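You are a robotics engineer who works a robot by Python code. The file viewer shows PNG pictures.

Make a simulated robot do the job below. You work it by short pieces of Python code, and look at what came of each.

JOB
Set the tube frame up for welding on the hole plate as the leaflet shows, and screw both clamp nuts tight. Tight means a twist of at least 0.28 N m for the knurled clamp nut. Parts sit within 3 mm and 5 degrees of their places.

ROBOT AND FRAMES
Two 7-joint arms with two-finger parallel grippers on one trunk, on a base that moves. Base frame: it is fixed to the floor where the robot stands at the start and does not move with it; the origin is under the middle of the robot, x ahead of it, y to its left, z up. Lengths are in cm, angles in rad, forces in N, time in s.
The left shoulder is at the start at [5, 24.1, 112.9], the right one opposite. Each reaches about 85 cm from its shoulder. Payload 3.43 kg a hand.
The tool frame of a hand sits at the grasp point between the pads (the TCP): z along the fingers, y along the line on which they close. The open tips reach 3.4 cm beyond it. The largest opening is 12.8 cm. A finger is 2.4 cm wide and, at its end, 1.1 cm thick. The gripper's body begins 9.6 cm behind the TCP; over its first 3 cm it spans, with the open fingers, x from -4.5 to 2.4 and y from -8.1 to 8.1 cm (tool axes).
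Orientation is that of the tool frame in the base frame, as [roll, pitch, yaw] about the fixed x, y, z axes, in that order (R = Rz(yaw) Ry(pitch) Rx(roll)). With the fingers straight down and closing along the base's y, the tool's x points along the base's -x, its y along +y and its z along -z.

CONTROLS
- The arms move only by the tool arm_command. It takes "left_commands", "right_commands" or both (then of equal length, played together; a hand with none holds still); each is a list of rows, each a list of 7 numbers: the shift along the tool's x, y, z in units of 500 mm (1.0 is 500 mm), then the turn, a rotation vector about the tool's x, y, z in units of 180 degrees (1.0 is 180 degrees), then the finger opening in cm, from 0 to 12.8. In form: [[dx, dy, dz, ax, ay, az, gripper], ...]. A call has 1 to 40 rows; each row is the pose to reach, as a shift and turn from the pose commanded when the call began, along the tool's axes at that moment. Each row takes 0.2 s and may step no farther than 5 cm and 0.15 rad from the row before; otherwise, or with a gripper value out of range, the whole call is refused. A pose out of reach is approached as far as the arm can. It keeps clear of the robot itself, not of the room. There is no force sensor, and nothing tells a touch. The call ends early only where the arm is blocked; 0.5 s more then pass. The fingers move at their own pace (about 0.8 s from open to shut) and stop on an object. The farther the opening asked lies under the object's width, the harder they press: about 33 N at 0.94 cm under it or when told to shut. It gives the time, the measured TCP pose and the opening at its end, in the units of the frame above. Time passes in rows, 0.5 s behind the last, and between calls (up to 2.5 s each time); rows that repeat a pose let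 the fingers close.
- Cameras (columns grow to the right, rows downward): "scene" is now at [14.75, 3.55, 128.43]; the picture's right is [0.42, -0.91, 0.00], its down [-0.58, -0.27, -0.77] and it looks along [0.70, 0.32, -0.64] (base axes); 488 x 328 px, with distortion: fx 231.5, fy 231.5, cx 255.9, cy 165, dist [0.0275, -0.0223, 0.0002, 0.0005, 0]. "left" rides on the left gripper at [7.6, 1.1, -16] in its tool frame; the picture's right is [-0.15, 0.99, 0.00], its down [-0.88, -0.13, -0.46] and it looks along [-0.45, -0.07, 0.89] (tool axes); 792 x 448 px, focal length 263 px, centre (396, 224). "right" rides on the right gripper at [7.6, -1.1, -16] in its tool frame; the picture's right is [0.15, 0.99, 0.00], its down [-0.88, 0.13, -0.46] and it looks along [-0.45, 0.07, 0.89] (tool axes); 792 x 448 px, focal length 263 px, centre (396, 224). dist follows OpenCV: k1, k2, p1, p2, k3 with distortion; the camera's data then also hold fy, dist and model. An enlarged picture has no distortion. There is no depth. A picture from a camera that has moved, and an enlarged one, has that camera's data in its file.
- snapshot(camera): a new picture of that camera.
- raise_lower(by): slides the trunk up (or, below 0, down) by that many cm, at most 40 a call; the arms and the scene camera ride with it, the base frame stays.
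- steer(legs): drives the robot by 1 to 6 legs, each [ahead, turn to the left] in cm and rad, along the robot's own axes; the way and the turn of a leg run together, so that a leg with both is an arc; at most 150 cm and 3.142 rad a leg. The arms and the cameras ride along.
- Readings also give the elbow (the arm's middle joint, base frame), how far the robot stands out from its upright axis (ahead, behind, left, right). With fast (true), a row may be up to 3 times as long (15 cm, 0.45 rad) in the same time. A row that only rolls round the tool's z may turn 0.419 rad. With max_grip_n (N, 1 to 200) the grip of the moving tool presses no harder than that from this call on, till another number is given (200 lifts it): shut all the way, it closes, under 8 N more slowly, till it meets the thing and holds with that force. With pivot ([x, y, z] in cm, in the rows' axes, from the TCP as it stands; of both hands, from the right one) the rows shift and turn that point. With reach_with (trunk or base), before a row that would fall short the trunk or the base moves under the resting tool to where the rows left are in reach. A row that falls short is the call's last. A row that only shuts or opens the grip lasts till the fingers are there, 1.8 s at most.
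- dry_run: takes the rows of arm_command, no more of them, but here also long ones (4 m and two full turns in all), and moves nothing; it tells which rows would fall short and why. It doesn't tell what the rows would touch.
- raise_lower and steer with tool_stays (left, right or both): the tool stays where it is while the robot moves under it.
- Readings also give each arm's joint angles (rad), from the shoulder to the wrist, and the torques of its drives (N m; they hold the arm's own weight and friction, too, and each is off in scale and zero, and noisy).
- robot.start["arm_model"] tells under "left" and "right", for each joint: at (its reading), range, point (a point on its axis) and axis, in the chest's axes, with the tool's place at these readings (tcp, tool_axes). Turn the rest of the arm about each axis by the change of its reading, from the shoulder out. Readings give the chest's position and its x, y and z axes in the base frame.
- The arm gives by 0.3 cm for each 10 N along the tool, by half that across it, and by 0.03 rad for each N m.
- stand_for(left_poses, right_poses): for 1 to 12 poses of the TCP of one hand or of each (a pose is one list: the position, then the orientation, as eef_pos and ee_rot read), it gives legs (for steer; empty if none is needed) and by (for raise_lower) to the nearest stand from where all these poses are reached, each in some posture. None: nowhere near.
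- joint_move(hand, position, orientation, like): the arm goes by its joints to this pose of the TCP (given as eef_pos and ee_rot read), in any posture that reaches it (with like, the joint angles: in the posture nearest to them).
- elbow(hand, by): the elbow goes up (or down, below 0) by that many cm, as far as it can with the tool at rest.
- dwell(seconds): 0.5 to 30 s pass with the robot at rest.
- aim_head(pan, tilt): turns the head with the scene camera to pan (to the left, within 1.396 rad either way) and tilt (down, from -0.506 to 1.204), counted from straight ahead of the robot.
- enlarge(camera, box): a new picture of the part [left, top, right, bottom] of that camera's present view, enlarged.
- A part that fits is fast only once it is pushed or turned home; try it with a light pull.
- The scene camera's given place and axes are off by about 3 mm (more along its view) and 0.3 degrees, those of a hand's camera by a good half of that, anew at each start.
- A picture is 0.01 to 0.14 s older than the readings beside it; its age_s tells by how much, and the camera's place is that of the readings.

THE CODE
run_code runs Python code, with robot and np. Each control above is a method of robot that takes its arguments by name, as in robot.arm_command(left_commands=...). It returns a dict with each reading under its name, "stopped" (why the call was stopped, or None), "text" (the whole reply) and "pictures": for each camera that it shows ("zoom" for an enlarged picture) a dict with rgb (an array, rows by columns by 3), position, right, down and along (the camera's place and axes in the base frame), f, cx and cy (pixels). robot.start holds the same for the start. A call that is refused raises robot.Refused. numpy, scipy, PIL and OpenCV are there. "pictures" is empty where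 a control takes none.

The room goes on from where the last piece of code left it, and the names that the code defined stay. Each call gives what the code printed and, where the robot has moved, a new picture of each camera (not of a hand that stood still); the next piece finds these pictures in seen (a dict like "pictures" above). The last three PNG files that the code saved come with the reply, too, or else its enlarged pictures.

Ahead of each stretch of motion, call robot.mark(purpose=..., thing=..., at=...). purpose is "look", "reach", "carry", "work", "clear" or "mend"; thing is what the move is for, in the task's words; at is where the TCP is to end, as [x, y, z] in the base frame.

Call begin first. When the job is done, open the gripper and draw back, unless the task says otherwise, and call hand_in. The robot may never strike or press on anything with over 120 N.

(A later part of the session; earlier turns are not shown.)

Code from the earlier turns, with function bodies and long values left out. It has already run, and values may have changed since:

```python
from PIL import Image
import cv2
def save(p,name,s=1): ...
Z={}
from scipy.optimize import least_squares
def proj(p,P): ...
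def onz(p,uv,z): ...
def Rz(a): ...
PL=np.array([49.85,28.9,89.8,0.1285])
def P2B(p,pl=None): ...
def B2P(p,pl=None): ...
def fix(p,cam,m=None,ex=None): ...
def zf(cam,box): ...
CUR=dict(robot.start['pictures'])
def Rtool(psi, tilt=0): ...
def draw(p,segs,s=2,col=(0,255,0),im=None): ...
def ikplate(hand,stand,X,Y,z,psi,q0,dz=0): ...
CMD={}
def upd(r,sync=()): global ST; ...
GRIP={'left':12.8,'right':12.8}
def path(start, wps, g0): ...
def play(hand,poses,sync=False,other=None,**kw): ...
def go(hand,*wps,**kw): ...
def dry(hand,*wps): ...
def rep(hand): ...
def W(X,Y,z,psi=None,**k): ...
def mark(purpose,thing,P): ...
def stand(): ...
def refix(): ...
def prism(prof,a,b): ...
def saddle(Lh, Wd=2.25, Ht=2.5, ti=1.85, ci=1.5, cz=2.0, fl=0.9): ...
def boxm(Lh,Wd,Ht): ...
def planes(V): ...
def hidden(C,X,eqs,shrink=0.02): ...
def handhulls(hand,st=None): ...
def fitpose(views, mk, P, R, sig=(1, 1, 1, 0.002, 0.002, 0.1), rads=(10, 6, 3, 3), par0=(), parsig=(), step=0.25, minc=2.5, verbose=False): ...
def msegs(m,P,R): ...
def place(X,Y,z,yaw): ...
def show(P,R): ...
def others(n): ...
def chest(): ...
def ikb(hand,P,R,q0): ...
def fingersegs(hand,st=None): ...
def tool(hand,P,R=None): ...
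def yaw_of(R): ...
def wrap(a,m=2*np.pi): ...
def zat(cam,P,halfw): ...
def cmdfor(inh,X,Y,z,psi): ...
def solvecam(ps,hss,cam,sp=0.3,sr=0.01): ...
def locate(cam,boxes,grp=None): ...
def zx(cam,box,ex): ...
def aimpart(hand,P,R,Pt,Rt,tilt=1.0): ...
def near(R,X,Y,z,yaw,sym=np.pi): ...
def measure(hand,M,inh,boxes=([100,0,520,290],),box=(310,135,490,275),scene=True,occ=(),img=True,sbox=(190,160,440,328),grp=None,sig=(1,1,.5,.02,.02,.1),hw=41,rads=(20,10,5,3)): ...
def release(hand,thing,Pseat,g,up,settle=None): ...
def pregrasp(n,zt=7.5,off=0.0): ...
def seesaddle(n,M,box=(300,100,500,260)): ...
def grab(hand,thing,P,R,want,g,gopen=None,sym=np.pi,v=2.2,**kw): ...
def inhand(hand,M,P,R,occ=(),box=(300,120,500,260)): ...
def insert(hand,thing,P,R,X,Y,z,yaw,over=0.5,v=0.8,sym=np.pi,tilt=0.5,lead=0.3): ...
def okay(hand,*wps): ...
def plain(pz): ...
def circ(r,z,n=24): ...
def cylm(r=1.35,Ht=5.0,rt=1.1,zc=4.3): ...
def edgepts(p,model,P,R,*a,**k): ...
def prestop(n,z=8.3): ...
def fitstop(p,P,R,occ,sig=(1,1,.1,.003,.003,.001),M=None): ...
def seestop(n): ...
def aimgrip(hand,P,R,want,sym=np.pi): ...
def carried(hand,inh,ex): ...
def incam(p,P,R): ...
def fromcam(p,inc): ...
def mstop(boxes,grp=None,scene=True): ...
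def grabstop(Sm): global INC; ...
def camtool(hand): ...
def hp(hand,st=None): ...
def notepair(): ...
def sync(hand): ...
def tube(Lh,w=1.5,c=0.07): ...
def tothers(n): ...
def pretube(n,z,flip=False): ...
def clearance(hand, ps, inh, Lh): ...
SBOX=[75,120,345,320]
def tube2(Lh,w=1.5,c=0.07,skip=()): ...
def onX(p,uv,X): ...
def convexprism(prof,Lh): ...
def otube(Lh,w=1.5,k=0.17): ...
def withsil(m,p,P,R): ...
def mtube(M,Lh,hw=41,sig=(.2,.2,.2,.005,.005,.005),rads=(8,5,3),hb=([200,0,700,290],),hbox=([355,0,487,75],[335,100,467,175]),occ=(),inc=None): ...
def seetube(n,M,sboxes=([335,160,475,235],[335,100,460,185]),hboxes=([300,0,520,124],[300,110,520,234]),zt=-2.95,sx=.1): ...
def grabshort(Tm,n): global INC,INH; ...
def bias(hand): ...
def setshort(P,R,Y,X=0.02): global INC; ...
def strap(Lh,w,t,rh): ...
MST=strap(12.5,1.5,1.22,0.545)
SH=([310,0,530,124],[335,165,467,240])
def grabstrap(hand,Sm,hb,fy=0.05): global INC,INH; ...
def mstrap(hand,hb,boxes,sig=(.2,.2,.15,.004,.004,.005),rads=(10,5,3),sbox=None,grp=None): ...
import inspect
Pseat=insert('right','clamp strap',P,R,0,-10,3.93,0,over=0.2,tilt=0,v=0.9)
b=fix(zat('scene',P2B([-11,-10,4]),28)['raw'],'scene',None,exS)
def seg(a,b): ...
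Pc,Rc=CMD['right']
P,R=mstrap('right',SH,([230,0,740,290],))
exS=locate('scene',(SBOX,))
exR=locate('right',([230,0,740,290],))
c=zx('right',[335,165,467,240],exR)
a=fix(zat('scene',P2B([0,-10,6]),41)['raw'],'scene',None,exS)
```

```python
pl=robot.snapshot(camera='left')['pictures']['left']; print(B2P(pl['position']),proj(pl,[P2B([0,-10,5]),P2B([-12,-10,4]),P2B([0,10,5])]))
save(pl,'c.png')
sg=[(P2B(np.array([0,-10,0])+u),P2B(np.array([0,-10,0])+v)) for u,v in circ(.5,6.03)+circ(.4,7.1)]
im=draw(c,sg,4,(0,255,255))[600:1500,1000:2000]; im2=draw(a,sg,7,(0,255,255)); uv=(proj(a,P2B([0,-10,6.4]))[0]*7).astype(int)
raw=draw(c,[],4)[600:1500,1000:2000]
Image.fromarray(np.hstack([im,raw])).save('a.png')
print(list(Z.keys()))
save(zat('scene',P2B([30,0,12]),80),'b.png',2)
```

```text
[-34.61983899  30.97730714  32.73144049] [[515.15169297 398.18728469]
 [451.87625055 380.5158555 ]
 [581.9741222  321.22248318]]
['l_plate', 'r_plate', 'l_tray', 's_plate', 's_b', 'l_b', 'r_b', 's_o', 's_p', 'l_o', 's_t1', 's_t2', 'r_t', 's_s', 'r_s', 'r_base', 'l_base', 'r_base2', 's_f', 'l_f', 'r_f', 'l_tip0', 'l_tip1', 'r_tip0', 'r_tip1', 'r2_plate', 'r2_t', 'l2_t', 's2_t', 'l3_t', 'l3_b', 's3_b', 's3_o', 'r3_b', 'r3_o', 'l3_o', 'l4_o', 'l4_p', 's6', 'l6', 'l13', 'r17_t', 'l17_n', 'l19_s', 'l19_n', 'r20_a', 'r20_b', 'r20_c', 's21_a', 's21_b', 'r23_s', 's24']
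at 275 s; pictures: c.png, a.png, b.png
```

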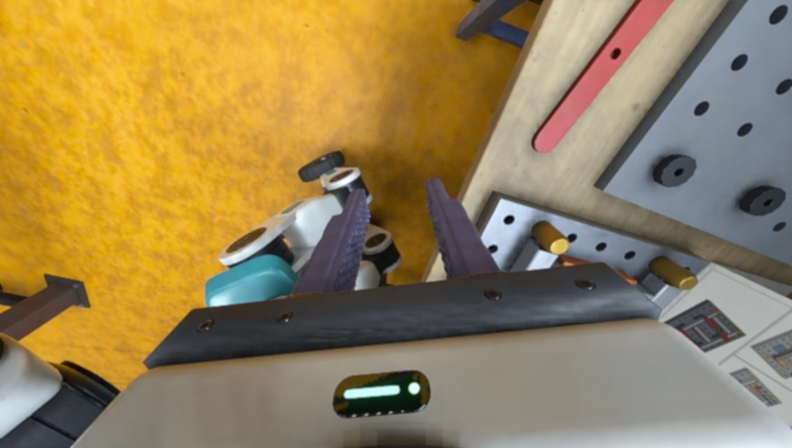

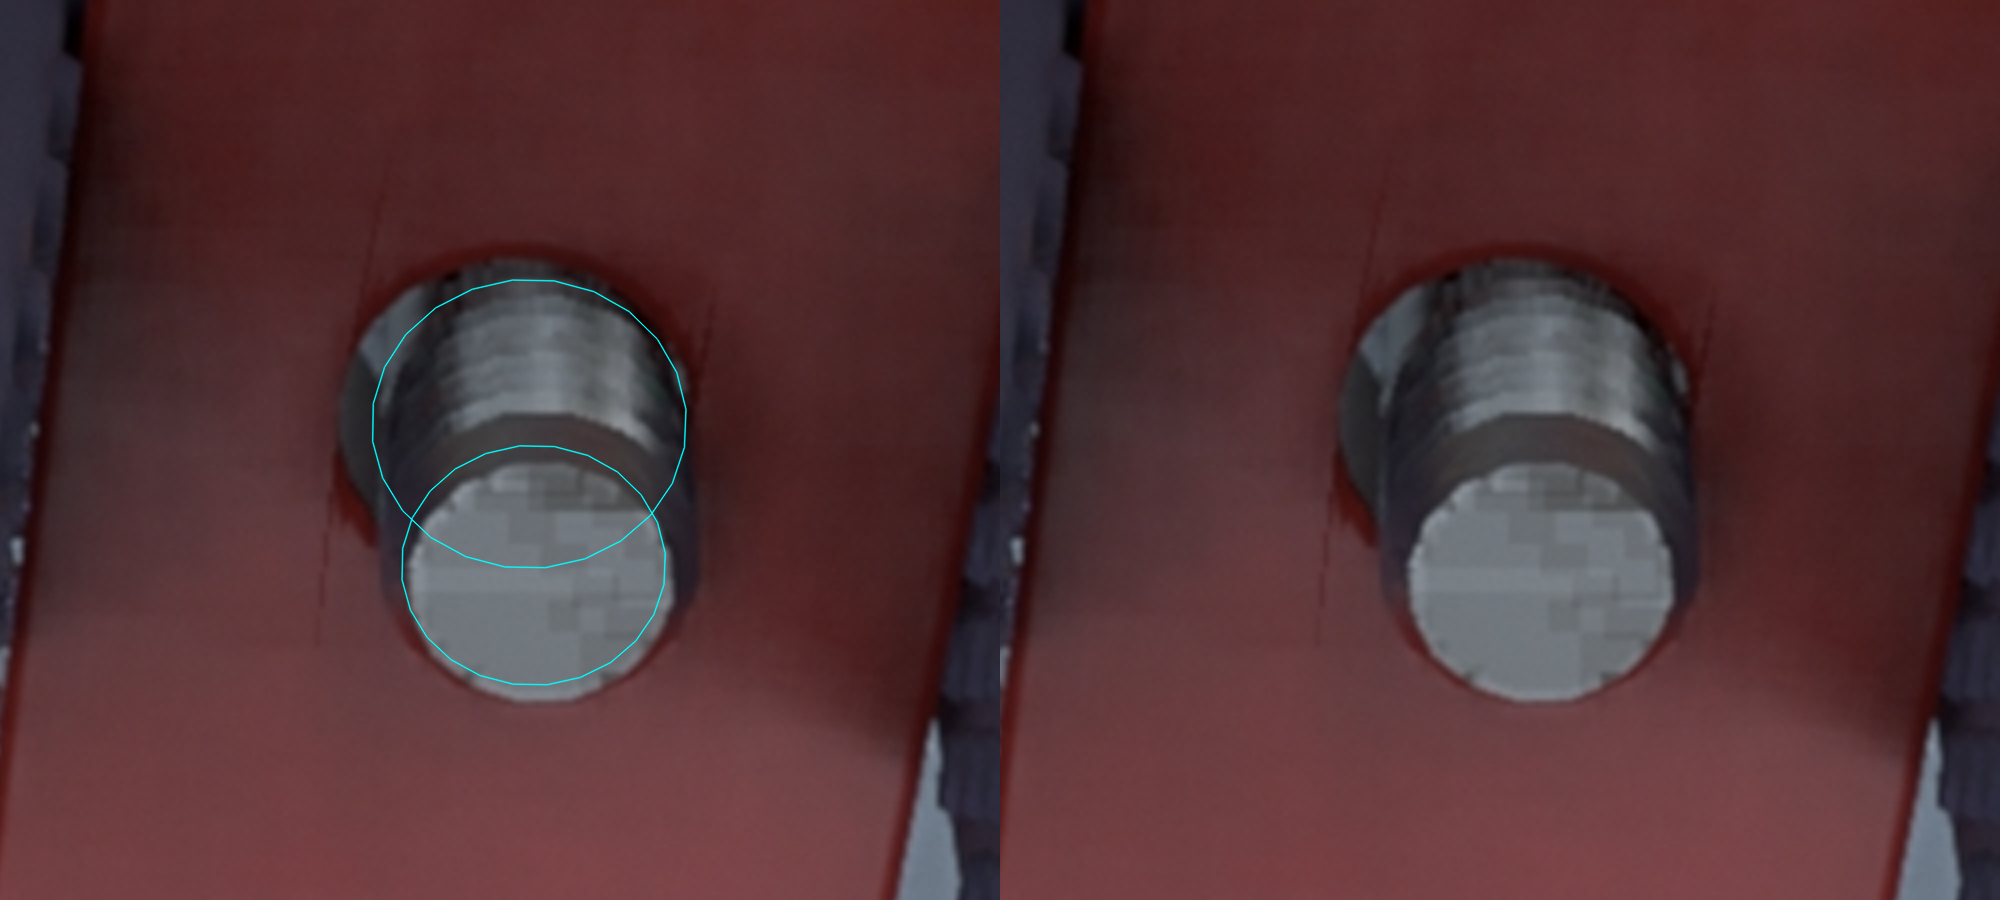

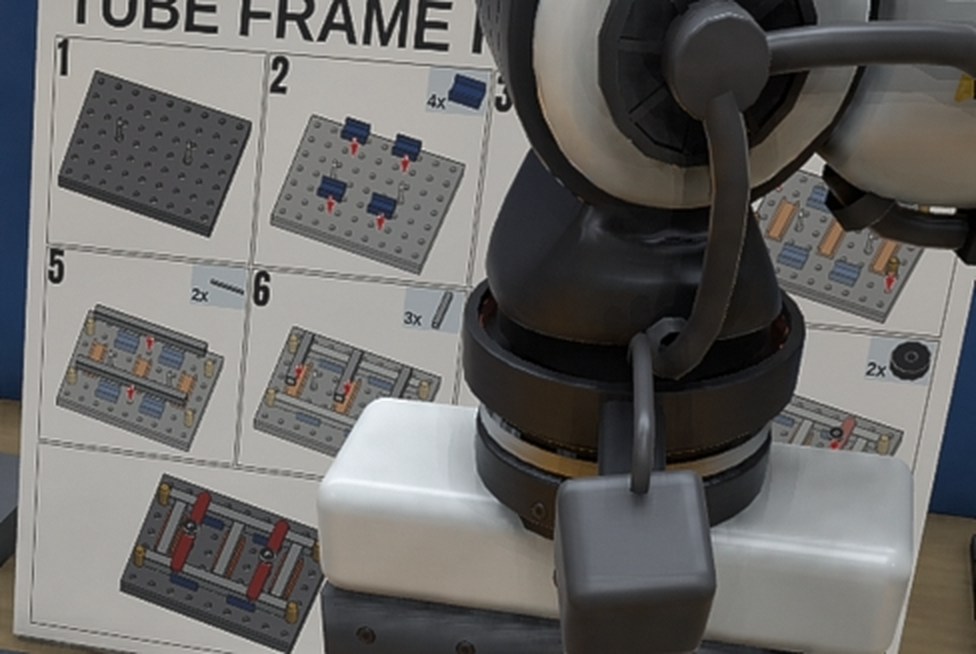

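```python
Pc,Rc=CMD['right']; d=P2B([0.05,0.12,0])-P2B([0,0,0]); mark('mend','clamp strap',Pc+d-[0,0,0.5])
play('right',[(Pc+d+[0,0,0.1],Rc,1.6),(Pc+d-[0,0,0.1],Rc,1.6),(Pc+d-[0,0,0.45],Rc,1.6)])
P,R=mstrap('right',SH,([230,0,740,290],))
```

```text
right t 275.5 plate [-0.18 -9.97  8.48] psi 0.006 err [0.02 0.36 0.37] [-0.0009  0.0022 -0.0017] w 2.99 
   q [1.738, 0.876, -1.497, 2.077, -1.375, 1.695, -1.234] tq [9.45, 0.19, 5.13, -0.7, -0.45, -0.35, -0.01]
scene holes [20] rms 0.04 ex [ 0.033 -0.016  0.024 -0.     0.     0.   ]
right holes [12] rms 0.05 ex [ 0.003 -0.122  0.019 -0.001  0.001  0.   ]
 carried [ 0.046 -9.943  4.772] yaw 0.0055 up [-0.001   0.0113]
  n [182, 75, 217, 297] med 0.47 x [-0.109 -0.008  0.098  0.004  0.005 -0.   ] sd [0.004 0.004 0.019 0.002 0.002 0.   ]
 fit [-0.062 -9.938  4.87 ] yaw 0.0052 up [0.0037 0.007 ]
at 276 s; pictures: scene, a.png
```

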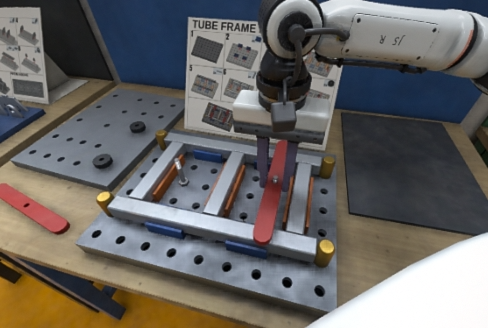

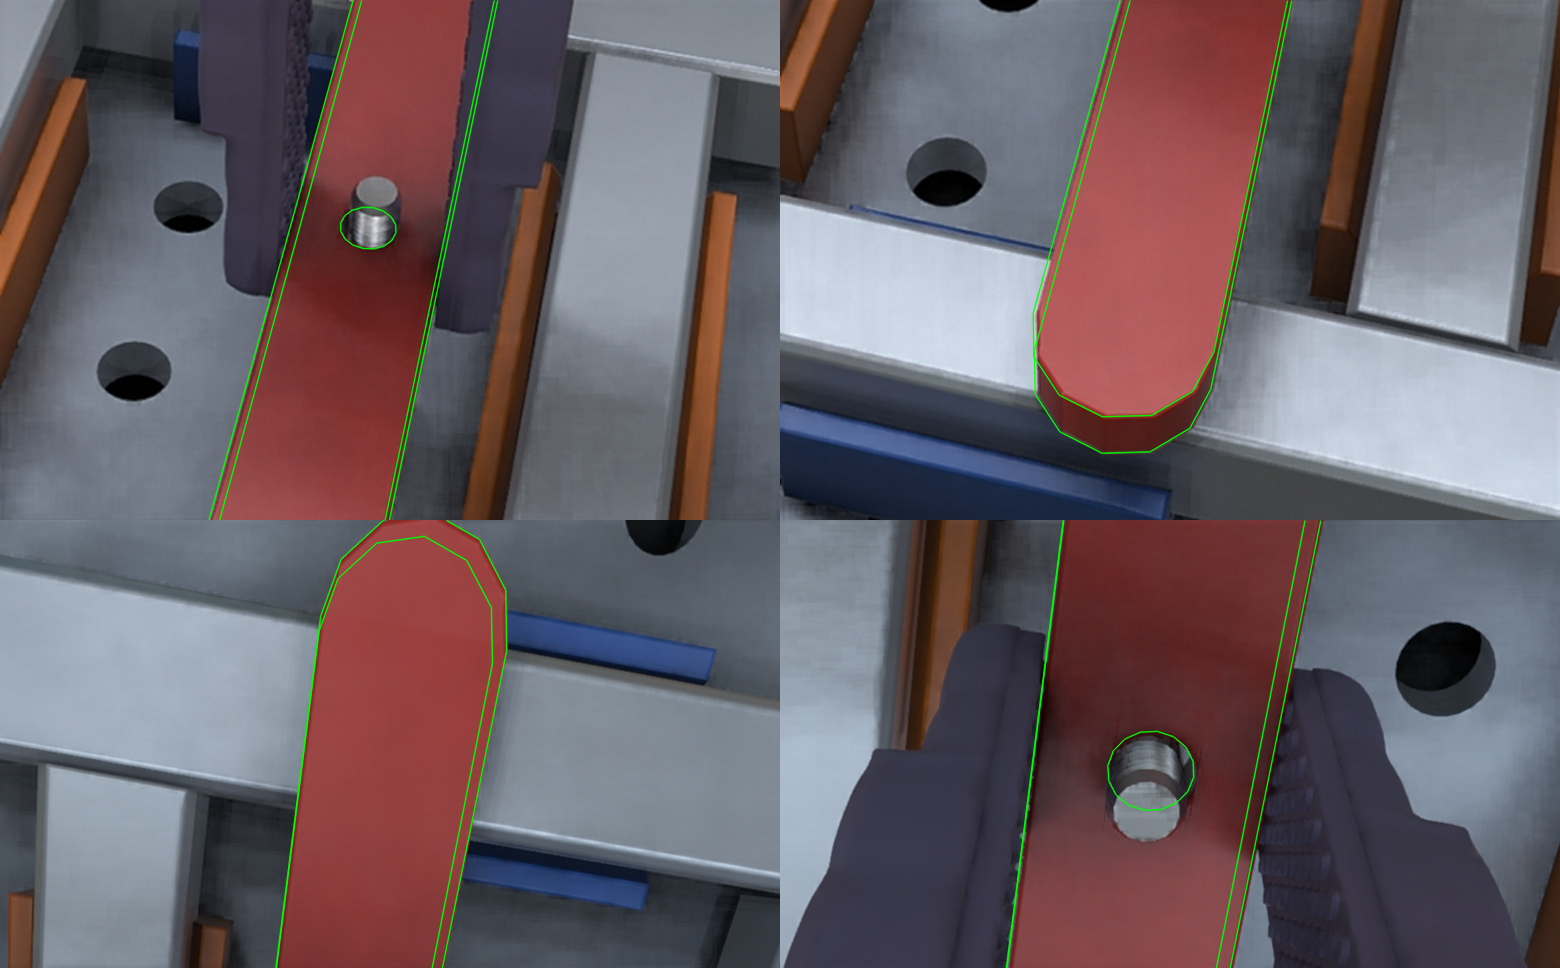

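```python
exS=locate('scene',(SBOX,)); exR=locate('right',([230,0,740,290],))
c=zx('right',[365,190,435,230],exR); a=fix(zat('scene',P2B([0,-10,6.3]),14)['raw'],'scene',None,exS)
print(B2P(c['position']),B2P(a['position']))
def grid(p,s,step=20):
    im=draw(p,[],s); 
    for x in range(0,p['rgb'].shape[1],step*2):
        cv2.line(im,(int((x+.5)*s),0),(int((x+.5)*s),8),(255,255,0),1); cv2.putText(im,str(x),(int(x*s),22),0,.4,(255,255,0),1)
    for y in range(0,p['rgb'].shape[0],step*2):
        cv2.line(im,(0,int((y+.5)*s)),(8,int((y+.5)*s)),(255,255,0),1); cv2.putText(im,str(y),(10,int(y*s)+4),0,.4,(255,255,0),1)
    return im
def gam(im,g=0.7): return (255*(im/255.)**g).astype(np.uint8)
Image.fromarray(gam(draw(c,[],2))).save('a.png'); Image.fromarray(gam(draw(a,[],3))).save('b.png')
```

```text
scene holes [20] rms 0.04 ex [ 0.032 -0.017  0.024 -0.     0.     0.   ]
right holes [12] rms 0.05 ex [ 0.005 -0.122  0.018 -0.001  0.001  0.   ]
[ -7.85892599 -11.28933464  24.43395592] [-28.84105437 -13.39382483  38.81486061]
(obs)
at 276 s; pictures: a.png, b.png
```

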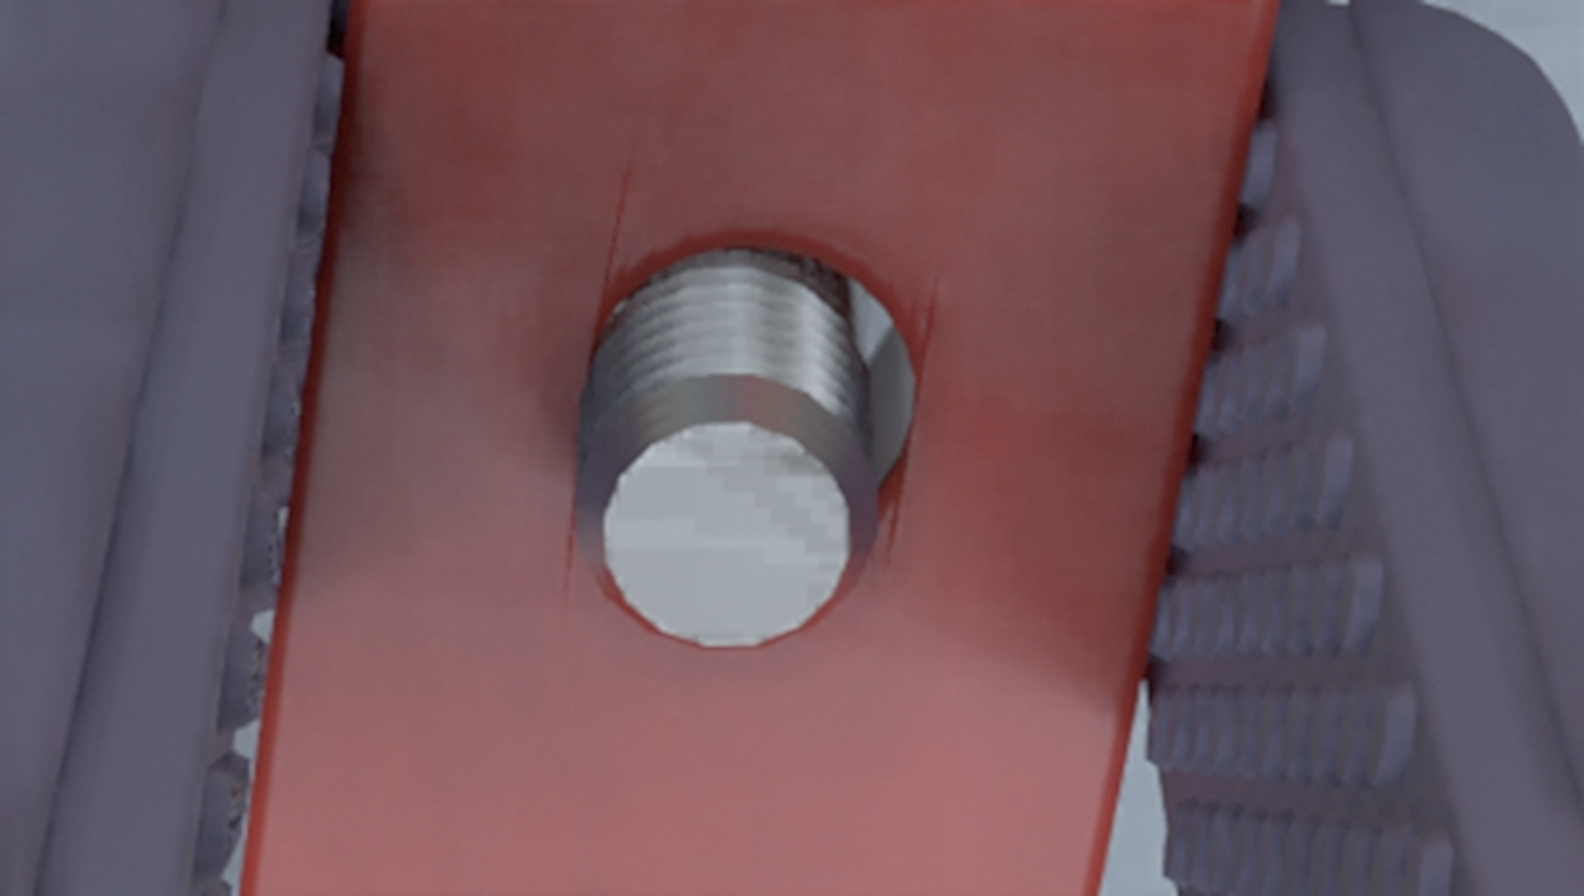

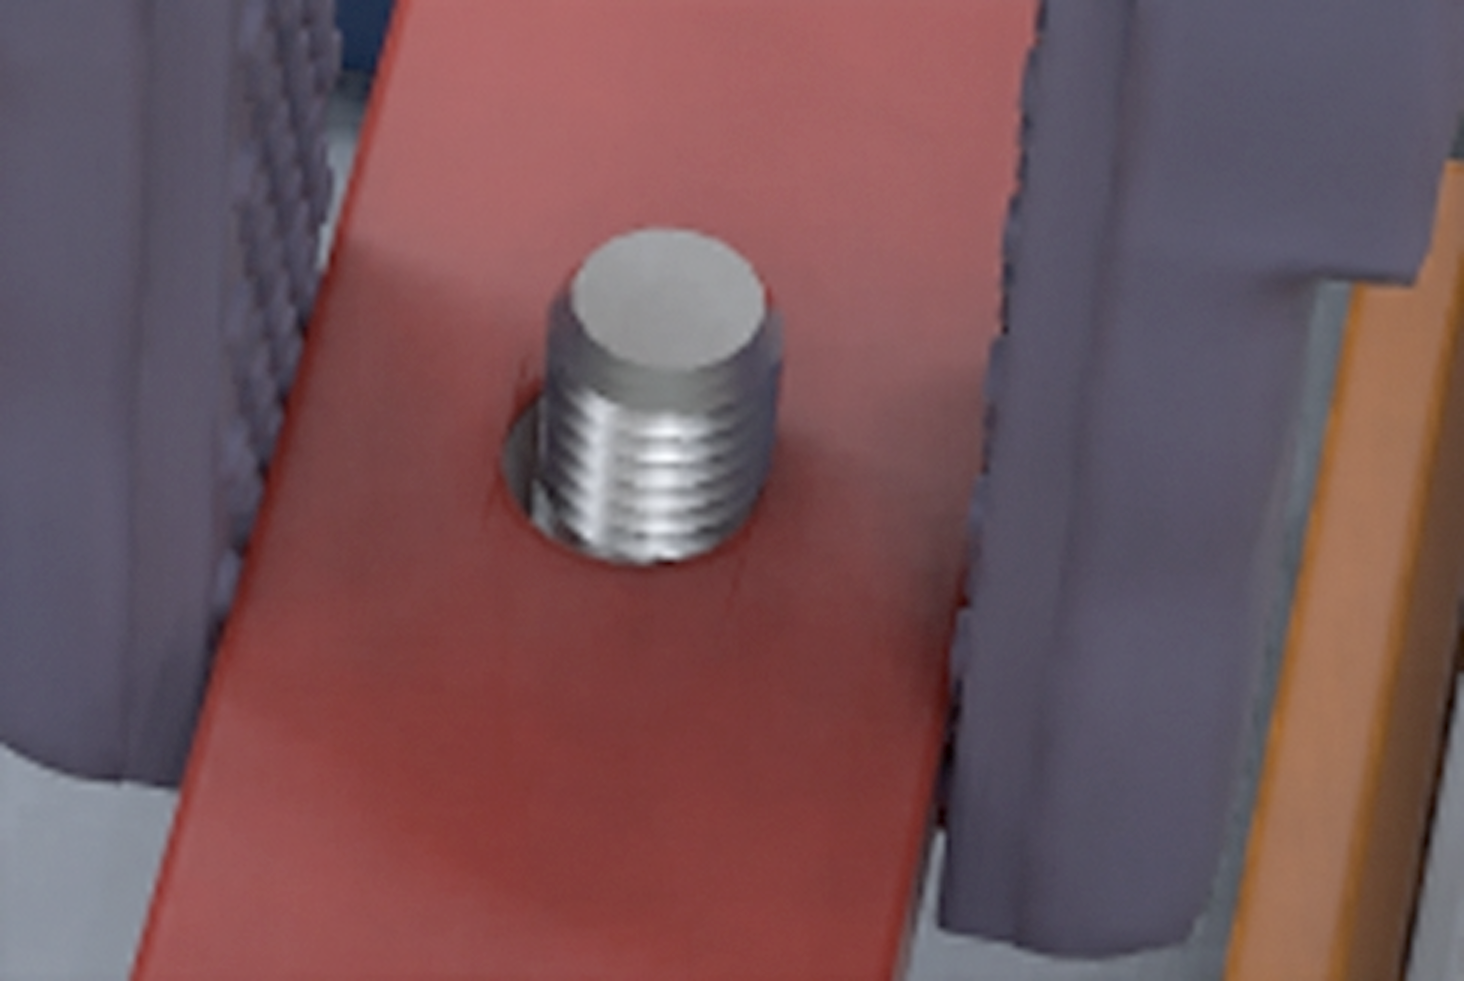

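```python
def fitcirc(obs,P0,r0,fixr=False,z=None):
    # obs: (picture, scale, points)
    def f(x):
        zz=x[2] if z is None else z; rr=r0 if fixr else x[3]; out=[]
        for p,s,pts in obs:
            for uv in pts:
                q=B2P(onz(p,(np.array(uv)+.5)/s-.5,P2B([0,0,zz])[2])); out.append(np.hypot(*(q[:2]-x[:2]))-rr)
        return np.r_[out,(x[2]-P0[2])*1e-3,(x[3]-r0)*1e-3]
    s=least_squares(f,np.r_[P0,r0]); return s.x,np.abs(s.fun).max()
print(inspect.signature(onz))
tipo=[(c,2,[(604,530),(850,530),(730,422),(727,647),(645,452),(815,452),(812,614),(640,612)]),(a,3,[(573,297),(765,299),(668,228),(668,368)])]
holeo=[(c,2,[(915,390),(750,247),(880,485),(870,292),(640,286),(598,345),(820,260)]),(a,3,[(502,465),(635,564),(535,402),(540,533),(725,535),(765,485)])]
print(fitcirc(tipo,[0,-10,7.1],.4)); print(fitcirc(holeo,[0,-10,6.1],.55)); print(fitcirc(holeo,[0,-10,6.1],.55,True))
```

```text
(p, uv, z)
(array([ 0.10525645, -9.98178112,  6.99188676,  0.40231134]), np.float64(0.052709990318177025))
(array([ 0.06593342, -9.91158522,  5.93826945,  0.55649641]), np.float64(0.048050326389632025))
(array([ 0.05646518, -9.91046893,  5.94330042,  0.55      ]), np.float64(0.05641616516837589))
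at 276 s; pictures: none, as the robot has not moved
```

```python
Pc,Rc=CMD['right']; d=P2B([0.07,-0.08,0])-P2B([0,0,0]); mark('mend','clamp strap',Pc+d-[0,0,0.3])
play('right',[(Pc+d*.5+[0,0,0.2],Rc,1.6),(Pc+d+[0,0,0.2],Rc,1.6),(Pc+d+[0,0,0.1],Rc,1.6),(Pc+d-[0,0,0.25],Rc,1.6)])
P,R=mstrap('right',SH,([230,0,740,290],))
```

```text
right t 276.8 plate [ -0.22 -10.06   7.88] psi 0.006 err [-0.09  0.35  0.02] [ 0.0014  0.0006 -0.0013] w 2.99 
   q [1.73, 0.885, -1.501, 2.089, -1.388, 1.686, -1.232] tq [12.58, -0.32, 7.71, -0.99, 0.24, 0.28, 0.03]
scene holes [20] rms 0.04 ex [ 0.008  0.003 -0.005 -0.     0.     0.   ]
right holes [12] rms 0.07 ex [-0.053  0.    -0.011  0.001  0.001  0.   ]
 carried [  0.073 -10.074   4.232] yaw 0.0055 up [-0.0005  0.0097]
  n [161, 77, 218, 299] med 0.28 x [ 0.029  0.024 -0.108  0.004  0.001  0.001] sd [0.011 0.005 0.024 0.002 0.002 0.   ]
 fit [  0.104 -10.055   4.124] yaw 0.0068 up [0.0003 0.0052]
at 277 s; pictures: scene, right, a.png
```

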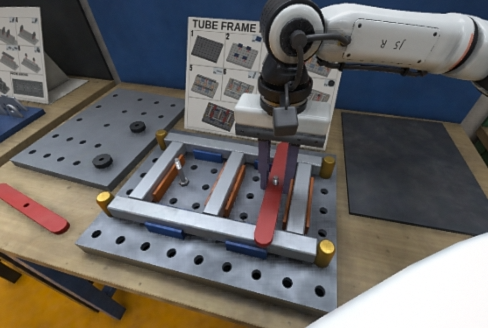

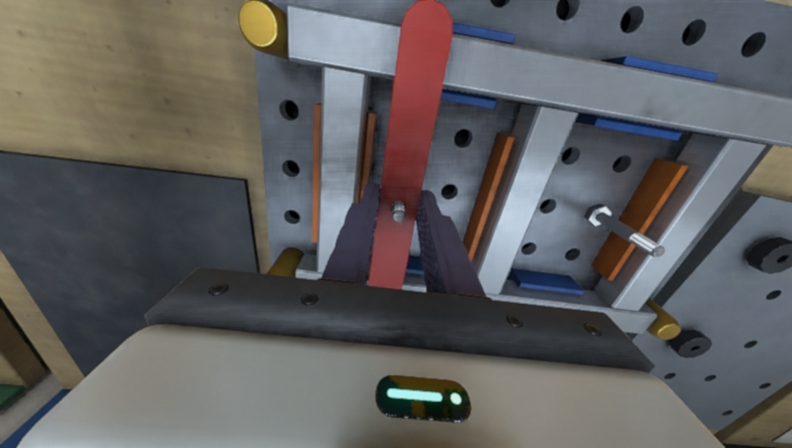

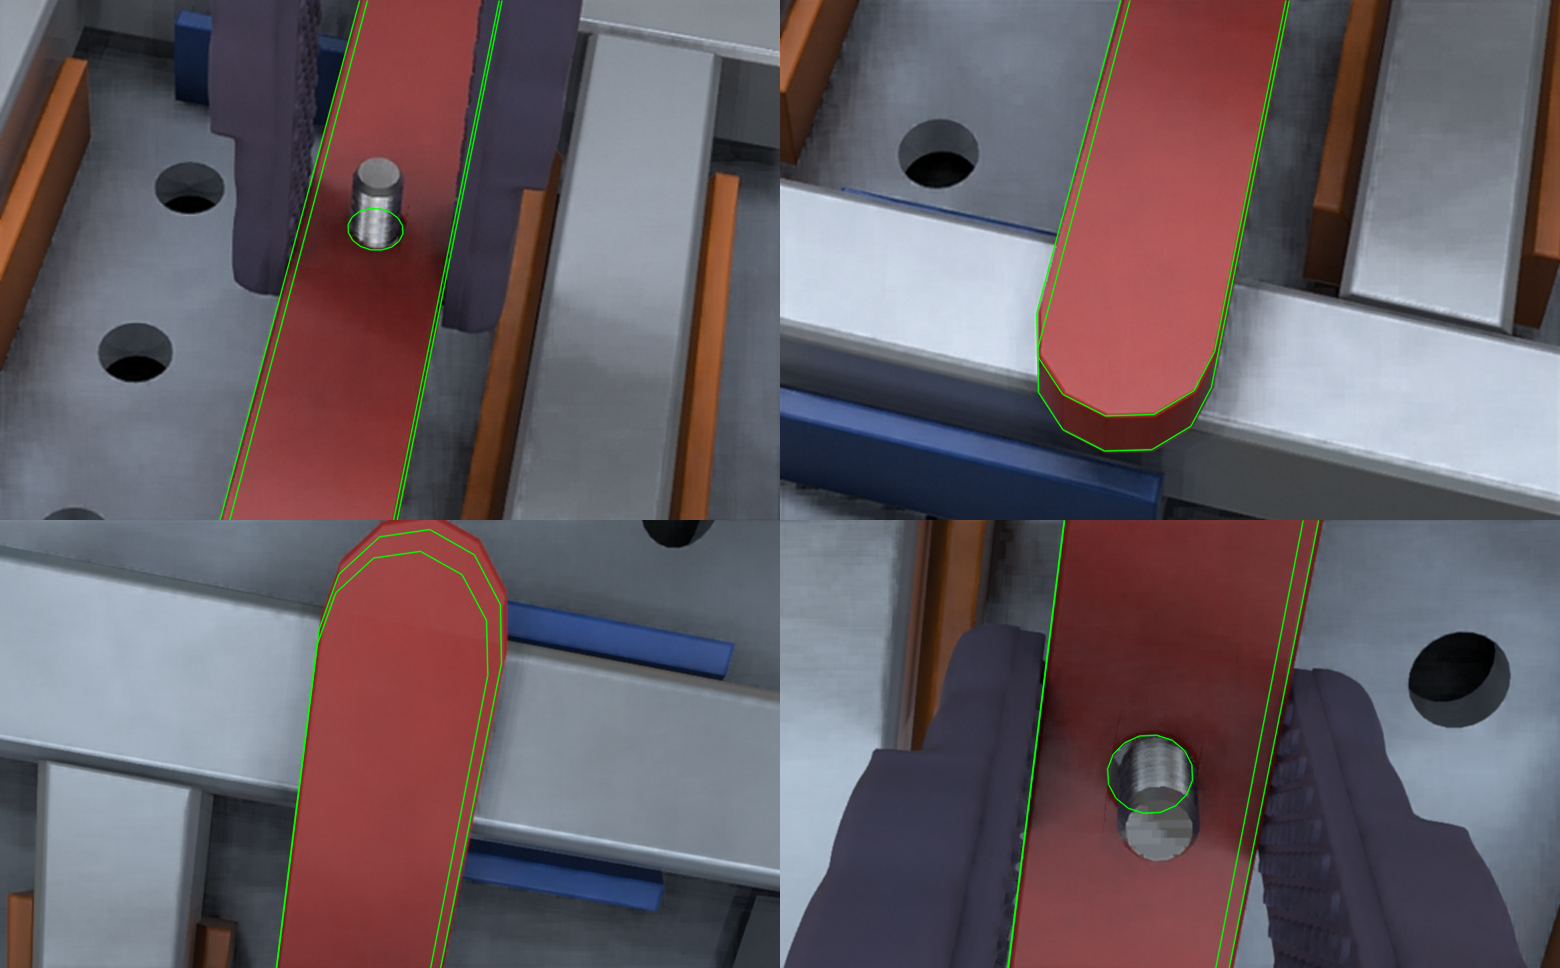

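```python
Pc,Rc=CMD['right']; Pseat=Pc-[0,0,0.3]; mark('work','clamp strap',Pseat)
play('right',[(Pc-[0,0,0.3],Rc,1.6),(Pc-[0,0,0.55],Rc,1.6)])
P,R=mstrap('right',SH,([230,0,740,290],))
print(stand(),chest())
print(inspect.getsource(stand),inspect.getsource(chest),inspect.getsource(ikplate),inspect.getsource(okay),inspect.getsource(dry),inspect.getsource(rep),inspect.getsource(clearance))
```

```text
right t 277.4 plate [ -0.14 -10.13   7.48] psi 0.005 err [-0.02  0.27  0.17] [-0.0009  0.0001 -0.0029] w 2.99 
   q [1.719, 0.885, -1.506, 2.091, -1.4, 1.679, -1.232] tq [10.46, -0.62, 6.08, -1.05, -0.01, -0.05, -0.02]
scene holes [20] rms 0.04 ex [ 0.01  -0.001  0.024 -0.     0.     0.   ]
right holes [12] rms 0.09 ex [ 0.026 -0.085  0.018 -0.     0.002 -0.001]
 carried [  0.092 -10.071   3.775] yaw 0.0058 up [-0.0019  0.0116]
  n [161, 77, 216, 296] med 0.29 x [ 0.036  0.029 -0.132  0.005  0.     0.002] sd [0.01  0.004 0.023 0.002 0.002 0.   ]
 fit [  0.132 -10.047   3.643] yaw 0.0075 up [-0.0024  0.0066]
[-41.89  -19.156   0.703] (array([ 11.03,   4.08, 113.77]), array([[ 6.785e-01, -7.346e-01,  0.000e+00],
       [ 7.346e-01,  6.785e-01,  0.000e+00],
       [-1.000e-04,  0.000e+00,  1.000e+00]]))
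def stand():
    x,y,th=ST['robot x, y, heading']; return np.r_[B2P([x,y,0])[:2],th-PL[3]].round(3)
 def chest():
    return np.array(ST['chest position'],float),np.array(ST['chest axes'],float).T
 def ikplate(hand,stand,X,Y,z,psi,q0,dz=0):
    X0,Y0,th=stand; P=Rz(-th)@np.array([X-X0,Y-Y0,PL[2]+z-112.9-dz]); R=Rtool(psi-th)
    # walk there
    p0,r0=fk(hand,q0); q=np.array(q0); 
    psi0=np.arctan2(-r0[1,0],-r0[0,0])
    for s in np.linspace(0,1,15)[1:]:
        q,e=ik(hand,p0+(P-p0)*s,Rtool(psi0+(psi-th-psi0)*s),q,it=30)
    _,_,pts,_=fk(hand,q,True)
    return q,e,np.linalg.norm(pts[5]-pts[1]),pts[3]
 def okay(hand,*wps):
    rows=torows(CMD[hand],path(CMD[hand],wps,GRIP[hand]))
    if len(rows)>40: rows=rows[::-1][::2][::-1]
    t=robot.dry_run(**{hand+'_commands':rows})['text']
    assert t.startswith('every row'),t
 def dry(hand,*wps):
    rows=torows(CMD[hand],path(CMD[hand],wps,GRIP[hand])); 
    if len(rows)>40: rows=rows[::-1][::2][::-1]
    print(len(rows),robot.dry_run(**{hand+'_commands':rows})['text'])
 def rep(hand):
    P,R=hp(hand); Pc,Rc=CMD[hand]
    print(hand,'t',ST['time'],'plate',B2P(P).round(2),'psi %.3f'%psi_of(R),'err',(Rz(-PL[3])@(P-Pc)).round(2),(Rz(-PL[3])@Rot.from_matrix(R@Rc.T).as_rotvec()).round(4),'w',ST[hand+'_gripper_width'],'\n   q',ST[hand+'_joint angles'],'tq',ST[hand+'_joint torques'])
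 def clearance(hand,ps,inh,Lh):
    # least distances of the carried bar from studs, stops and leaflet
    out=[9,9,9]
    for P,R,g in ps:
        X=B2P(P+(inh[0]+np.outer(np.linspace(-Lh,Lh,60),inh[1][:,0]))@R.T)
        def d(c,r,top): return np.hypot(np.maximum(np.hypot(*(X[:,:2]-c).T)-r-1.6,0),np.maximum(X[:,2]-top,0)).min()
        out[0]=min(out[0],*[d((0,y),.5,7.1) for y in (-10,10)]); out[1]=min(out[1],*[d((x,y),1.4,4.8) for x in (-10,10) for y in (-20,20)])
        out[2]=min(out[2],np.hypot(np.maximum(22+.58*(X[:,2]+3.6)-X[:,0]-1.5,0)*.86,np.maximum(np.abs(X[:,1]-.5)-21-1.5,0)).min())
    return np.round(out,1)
at 277 s; pictures: scene, right, a.png
```

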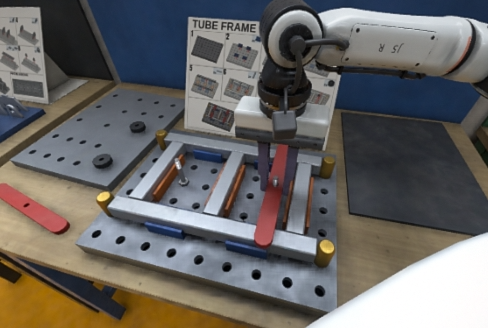

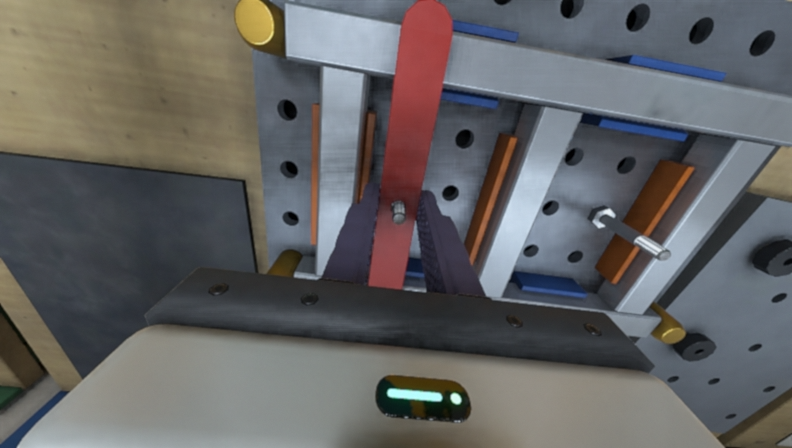

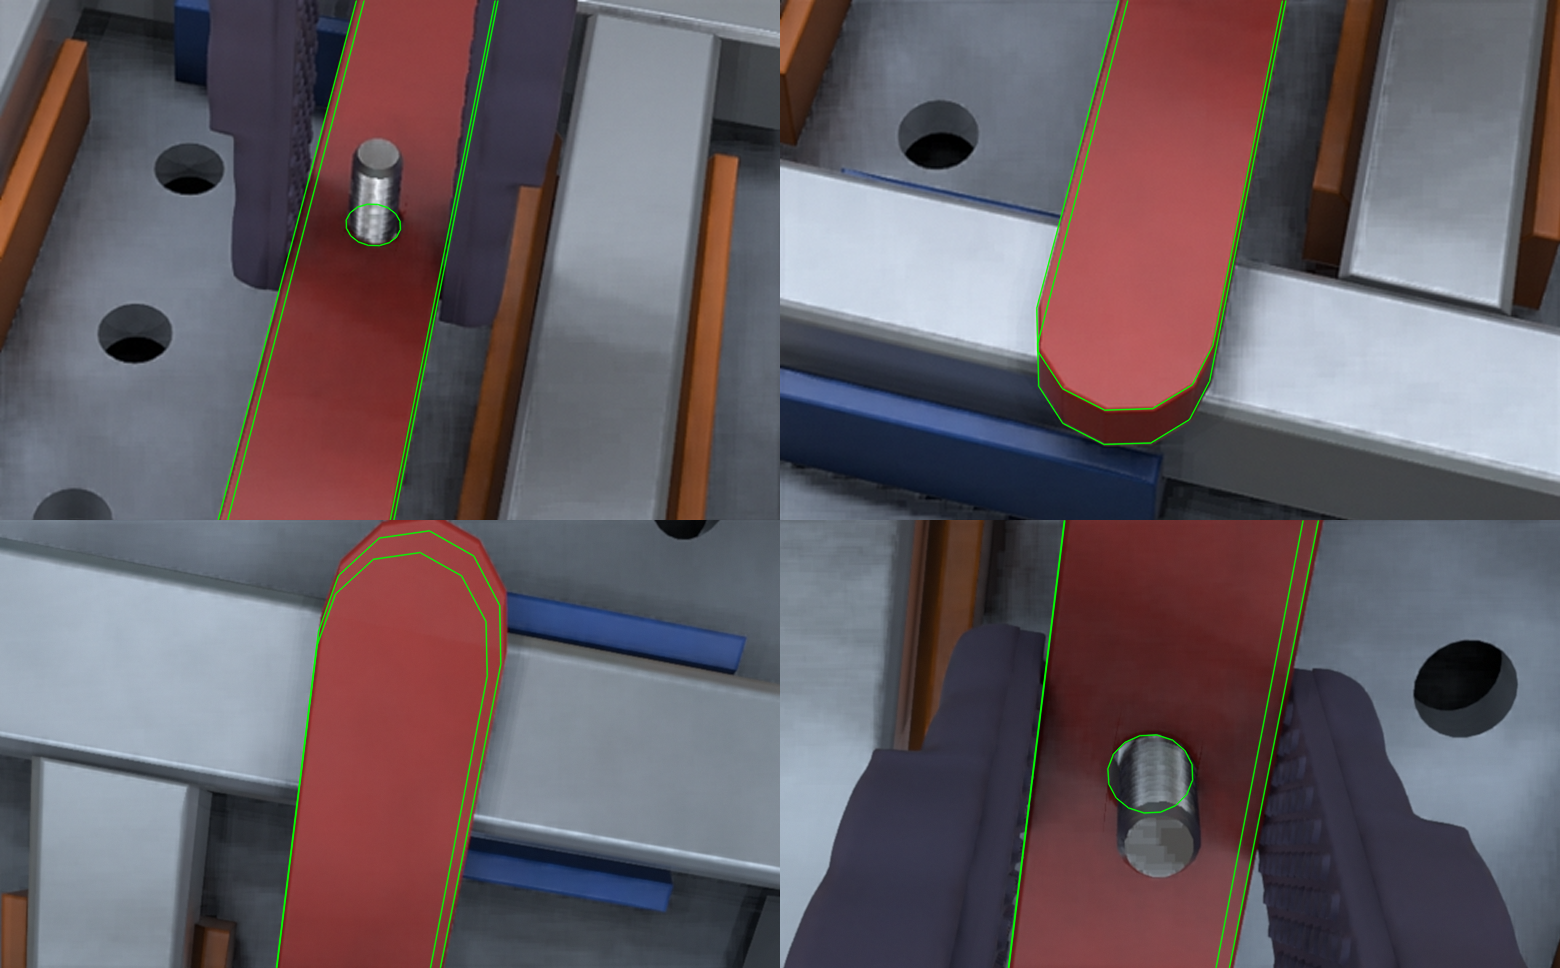

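```python
exS=locate('scene',(SBOX,))
ps=fix(zat('scene',P2B([-13,36,-2.5]),60)['raw'],'scene',None,exS); pl=zf('left',[500,0,732,160])
S1=(P2B([-12.27,41.53,-3.47]),Rz(1.385+PL[3]))
P,R=fitpose([(ps,[]),(pl,[])],MST,*S1,sig=(1,1,.3,.002,.002,.05),rads=(16,8,4,3),step=.15,verbose=True); print(show(P,R)); S1=(P,R)
Image.fromarray(np.hstack([draw(ps,msegs(MST,P,R),1.37)[:448],draw(pl,msegs(MST,P,R),1)[:448]])).save('a.png')
pn=[zf('left',[632,135,722,205]),zf('left',[712,165,792,235])]; sn=[fix(zat('scene',P2B(x),20)['raw'],'scene',None,exS) for x in ([1.94,32.32,0],[16.2,32.35,0])]
sg=[(P2B(np.array(x)+u),P2B(np.array(x)+v)) for x in ([1.94,32.32,0.47],[16.2,32.35,.47]) for u,v in circ(.5,0)+circ(2.05,0)]
Image.fromarray(gam(np.hstack([draw(p,sg,1)[:440] for p in pn]))).save('b.png'); Image.fromarray(gam(np.hstack([draw(p,sg,1.6)[:500] for p in sn]))).save('c.png')
```

```text
scene holes [20] rms 0.04 ex [ 0.01  -0.003  0.024 -0.     0.     0.   ]
  n [487, 382] med 0.32 x [ 0.255  0.097 -0.104  0.    -0.001 -0.022] sd [0.006 0.013 0.013 0.001 0.002 0.001]
[-12.005  41.594  -3.574] yaw 1.3629 up [-0.0015 -0.0001]
at 277 s; pictures: a.png, b.png, c.png
```

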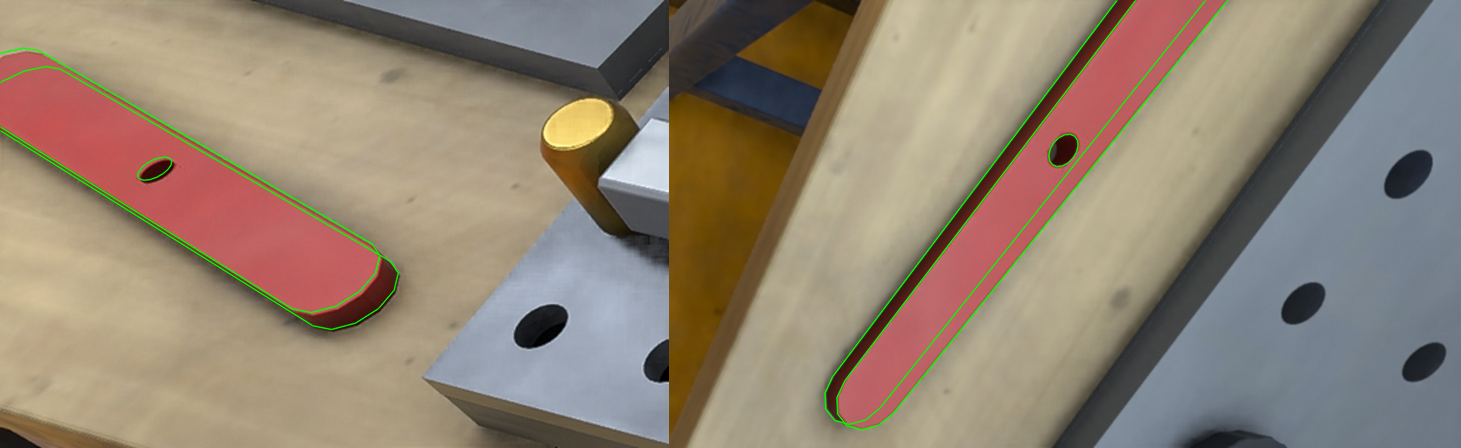

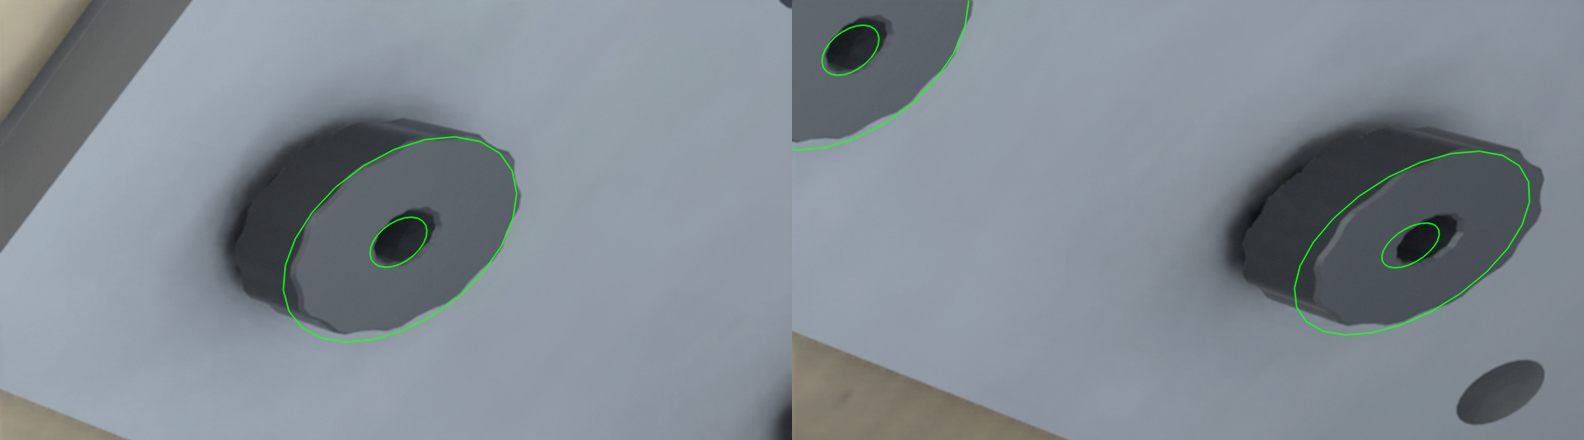

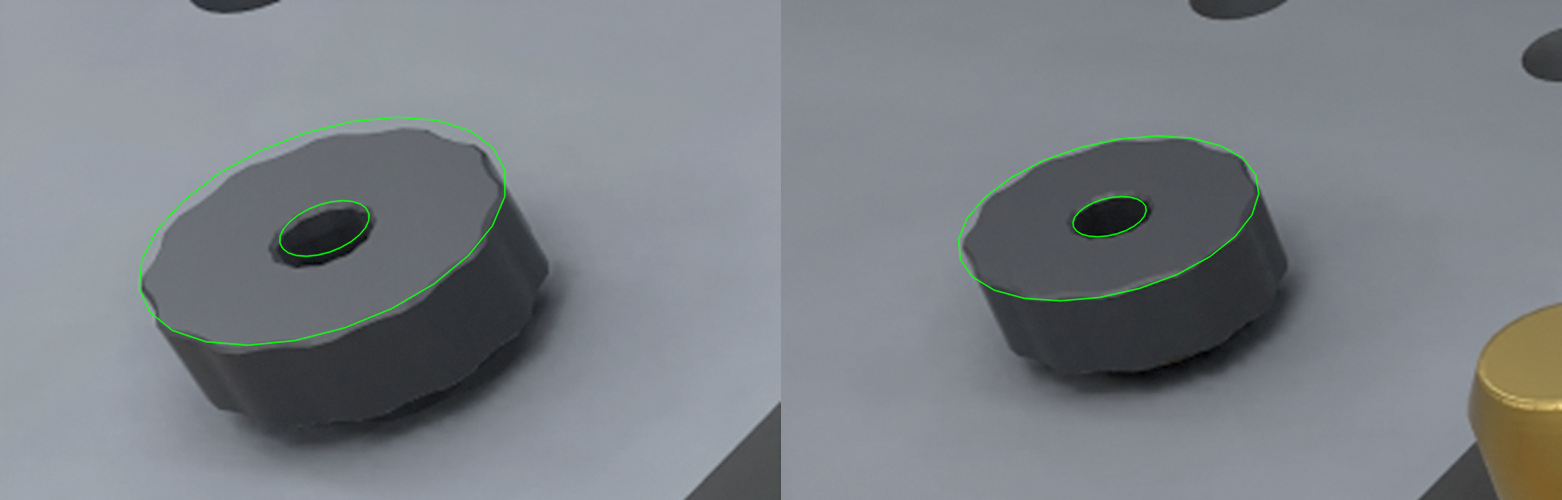

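```python
Rn=CMD['right'][1]
wl=[dict(P=P2B([-12.1,41.4,8.5]),R=Rtool(-1.779+PL[3]),g=5.0)]
wr=[dict(P=Pseat+[0,0,4.5],v=3,r=2),dict(P=P2B([-2,-10,17]),R=Rtool(0.9+PL[3]))]
okay('left',*wl); okay('right',*wr)
psr=[(Pseat,Rn,1.6),(Pseat,Rn,4.4)]
mark('clear','clamp strap',P2B([-2,-10,17]))
psr+=path((Pseat,Rn),wr,4.4)
psl=[(*CMD['left'],GRIP['left'])]*2+path(CMD['left'],wl,GRIP['left'])
print(len(psr),len(psl))
play('right',psr,other=psl); rep('left')
```

```text
13 12
right t 280.8 plate [-2.1  -9.69 17.14] psi 0.902 err [-0.1   0.31  0.14] [0.0006 0.0022 0.002 ] w 4.39 
   q [1.93, 0.803, -1.429, 1.995, -1.168, 1.822, -2.086] tq [10.14, -0.4, 5.49, -1.8, 0.07, -0.07, 0.06]
left t 280.8 plate [-12.14  41.35   8.56] psi -1.779 err [-0.04 -0.05  0.06] [-0.0014  0.0021 -0.0005] w 5.01 
   q [1.679, 0.454, -1.491, 0.806, 1.553, -1.733, -2.122] tq [18.78, -0.71, 3.41, -0.04, 0.01, -0.03, 0.0]
at 281 s; pictures: scene, right, left
```

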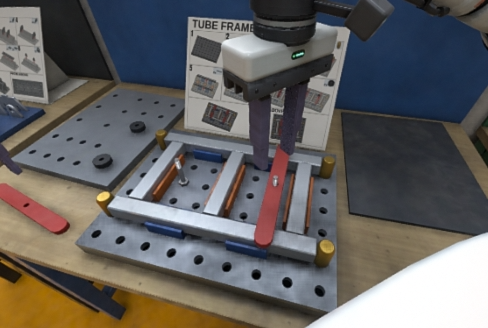

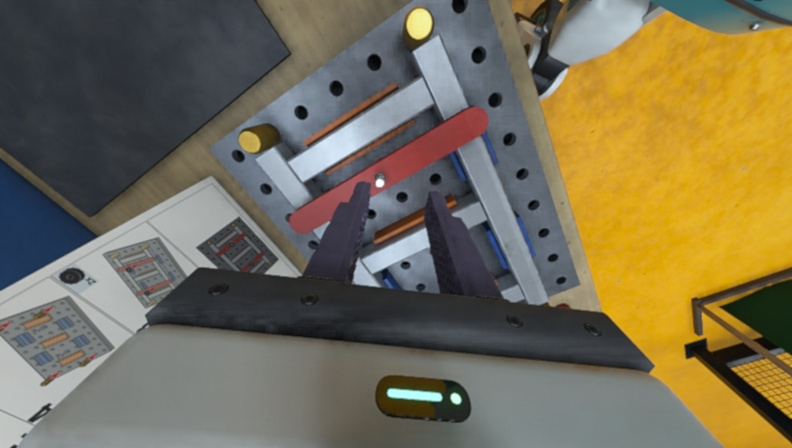

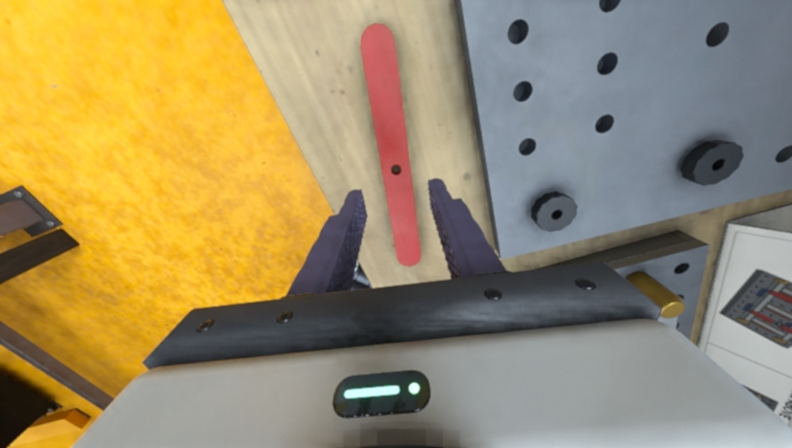

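```python
exS=locate('scene',(SBOX,))
Z['s25_s']=fix(zat('scene',P2B([-13,36,-2.5]),60)['raw'],'scene',None,exS)
Z['s25_n']=[fix(zat('scene',P2B(x),20)['raw'],'scene',None,exS) for x in ([1.94,32.32,0],[16.2,32.35,0])]
Z['l25_n']=[zat('left',P2B(x),66) for x in ([1.94,32.32,0],[16.2,32.35,0])]
Z['r25']=zf('right',[250,60,530,260])
mark('reach','clamp strap',hp('left')[0])
r=upd(robot.steer(legs=[[0,-0.9]],tool_stays='left')); print(r['text'][:300]); print(stand())
sync('left'); sync('right'); rep('left'); rep('right')
print(B2P(CUR['scene']['position']))
```

```text
scene holes [20] rms 0.04 ex [ 0.023 -0.006  0.023 -0.    -0.     0.   ]
time: 288.5
left_eef_pos: [30.55, 68.98, 98.24]
left_ee_rot: [-3.141, 0.0, 1.526]
left_gripper_width: 5.01
left_joint angles: [1.716, 2.07, -1.372, 1.663, 1.529, -1.901, -2.0]
left_joint torques: [0.12, -1.57, 5.13, 0.19, -0.02, 0.08, -0.03]
left_elbow: [5.06, 56.62, 112.34]
right_eef_pos: [47.09, -
[-41.962 -19.56   -0.164]
left t 288.5 plate [-14.24  42.54   8.61] psi -1.743 err [ 0.03  0.05 -0.04] [ 0.0005  0.0001 -0.0004] w 5.01 
   q [1.716, 2.07, -1.372, 1.663, 1.529, -1.901, -2.0] tq [0.12, -1.57, 5.13, 0.19, -0.02, 0.08, -0.03]
right t 288.5 plate [ -8.47 -43.61  17.09] psi 0.037 err [ 0.07 -0.02  0.01] [-0.0014  0.0001  0.0009] w 4.39 
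   q [1.93, 0.806, -1.426, 1.995, -1.164, 1.82, -2.084] tq [10.28, -1.13, 5.45, -2.0, 0.02, -0.1, 0.06]
[-28.61458156 -13.07631227  38.98144049]
at 288 s; pictures: scene, right, left, 1023_zoom.png, 1025_zoom.png, 1026_zoom.png
```

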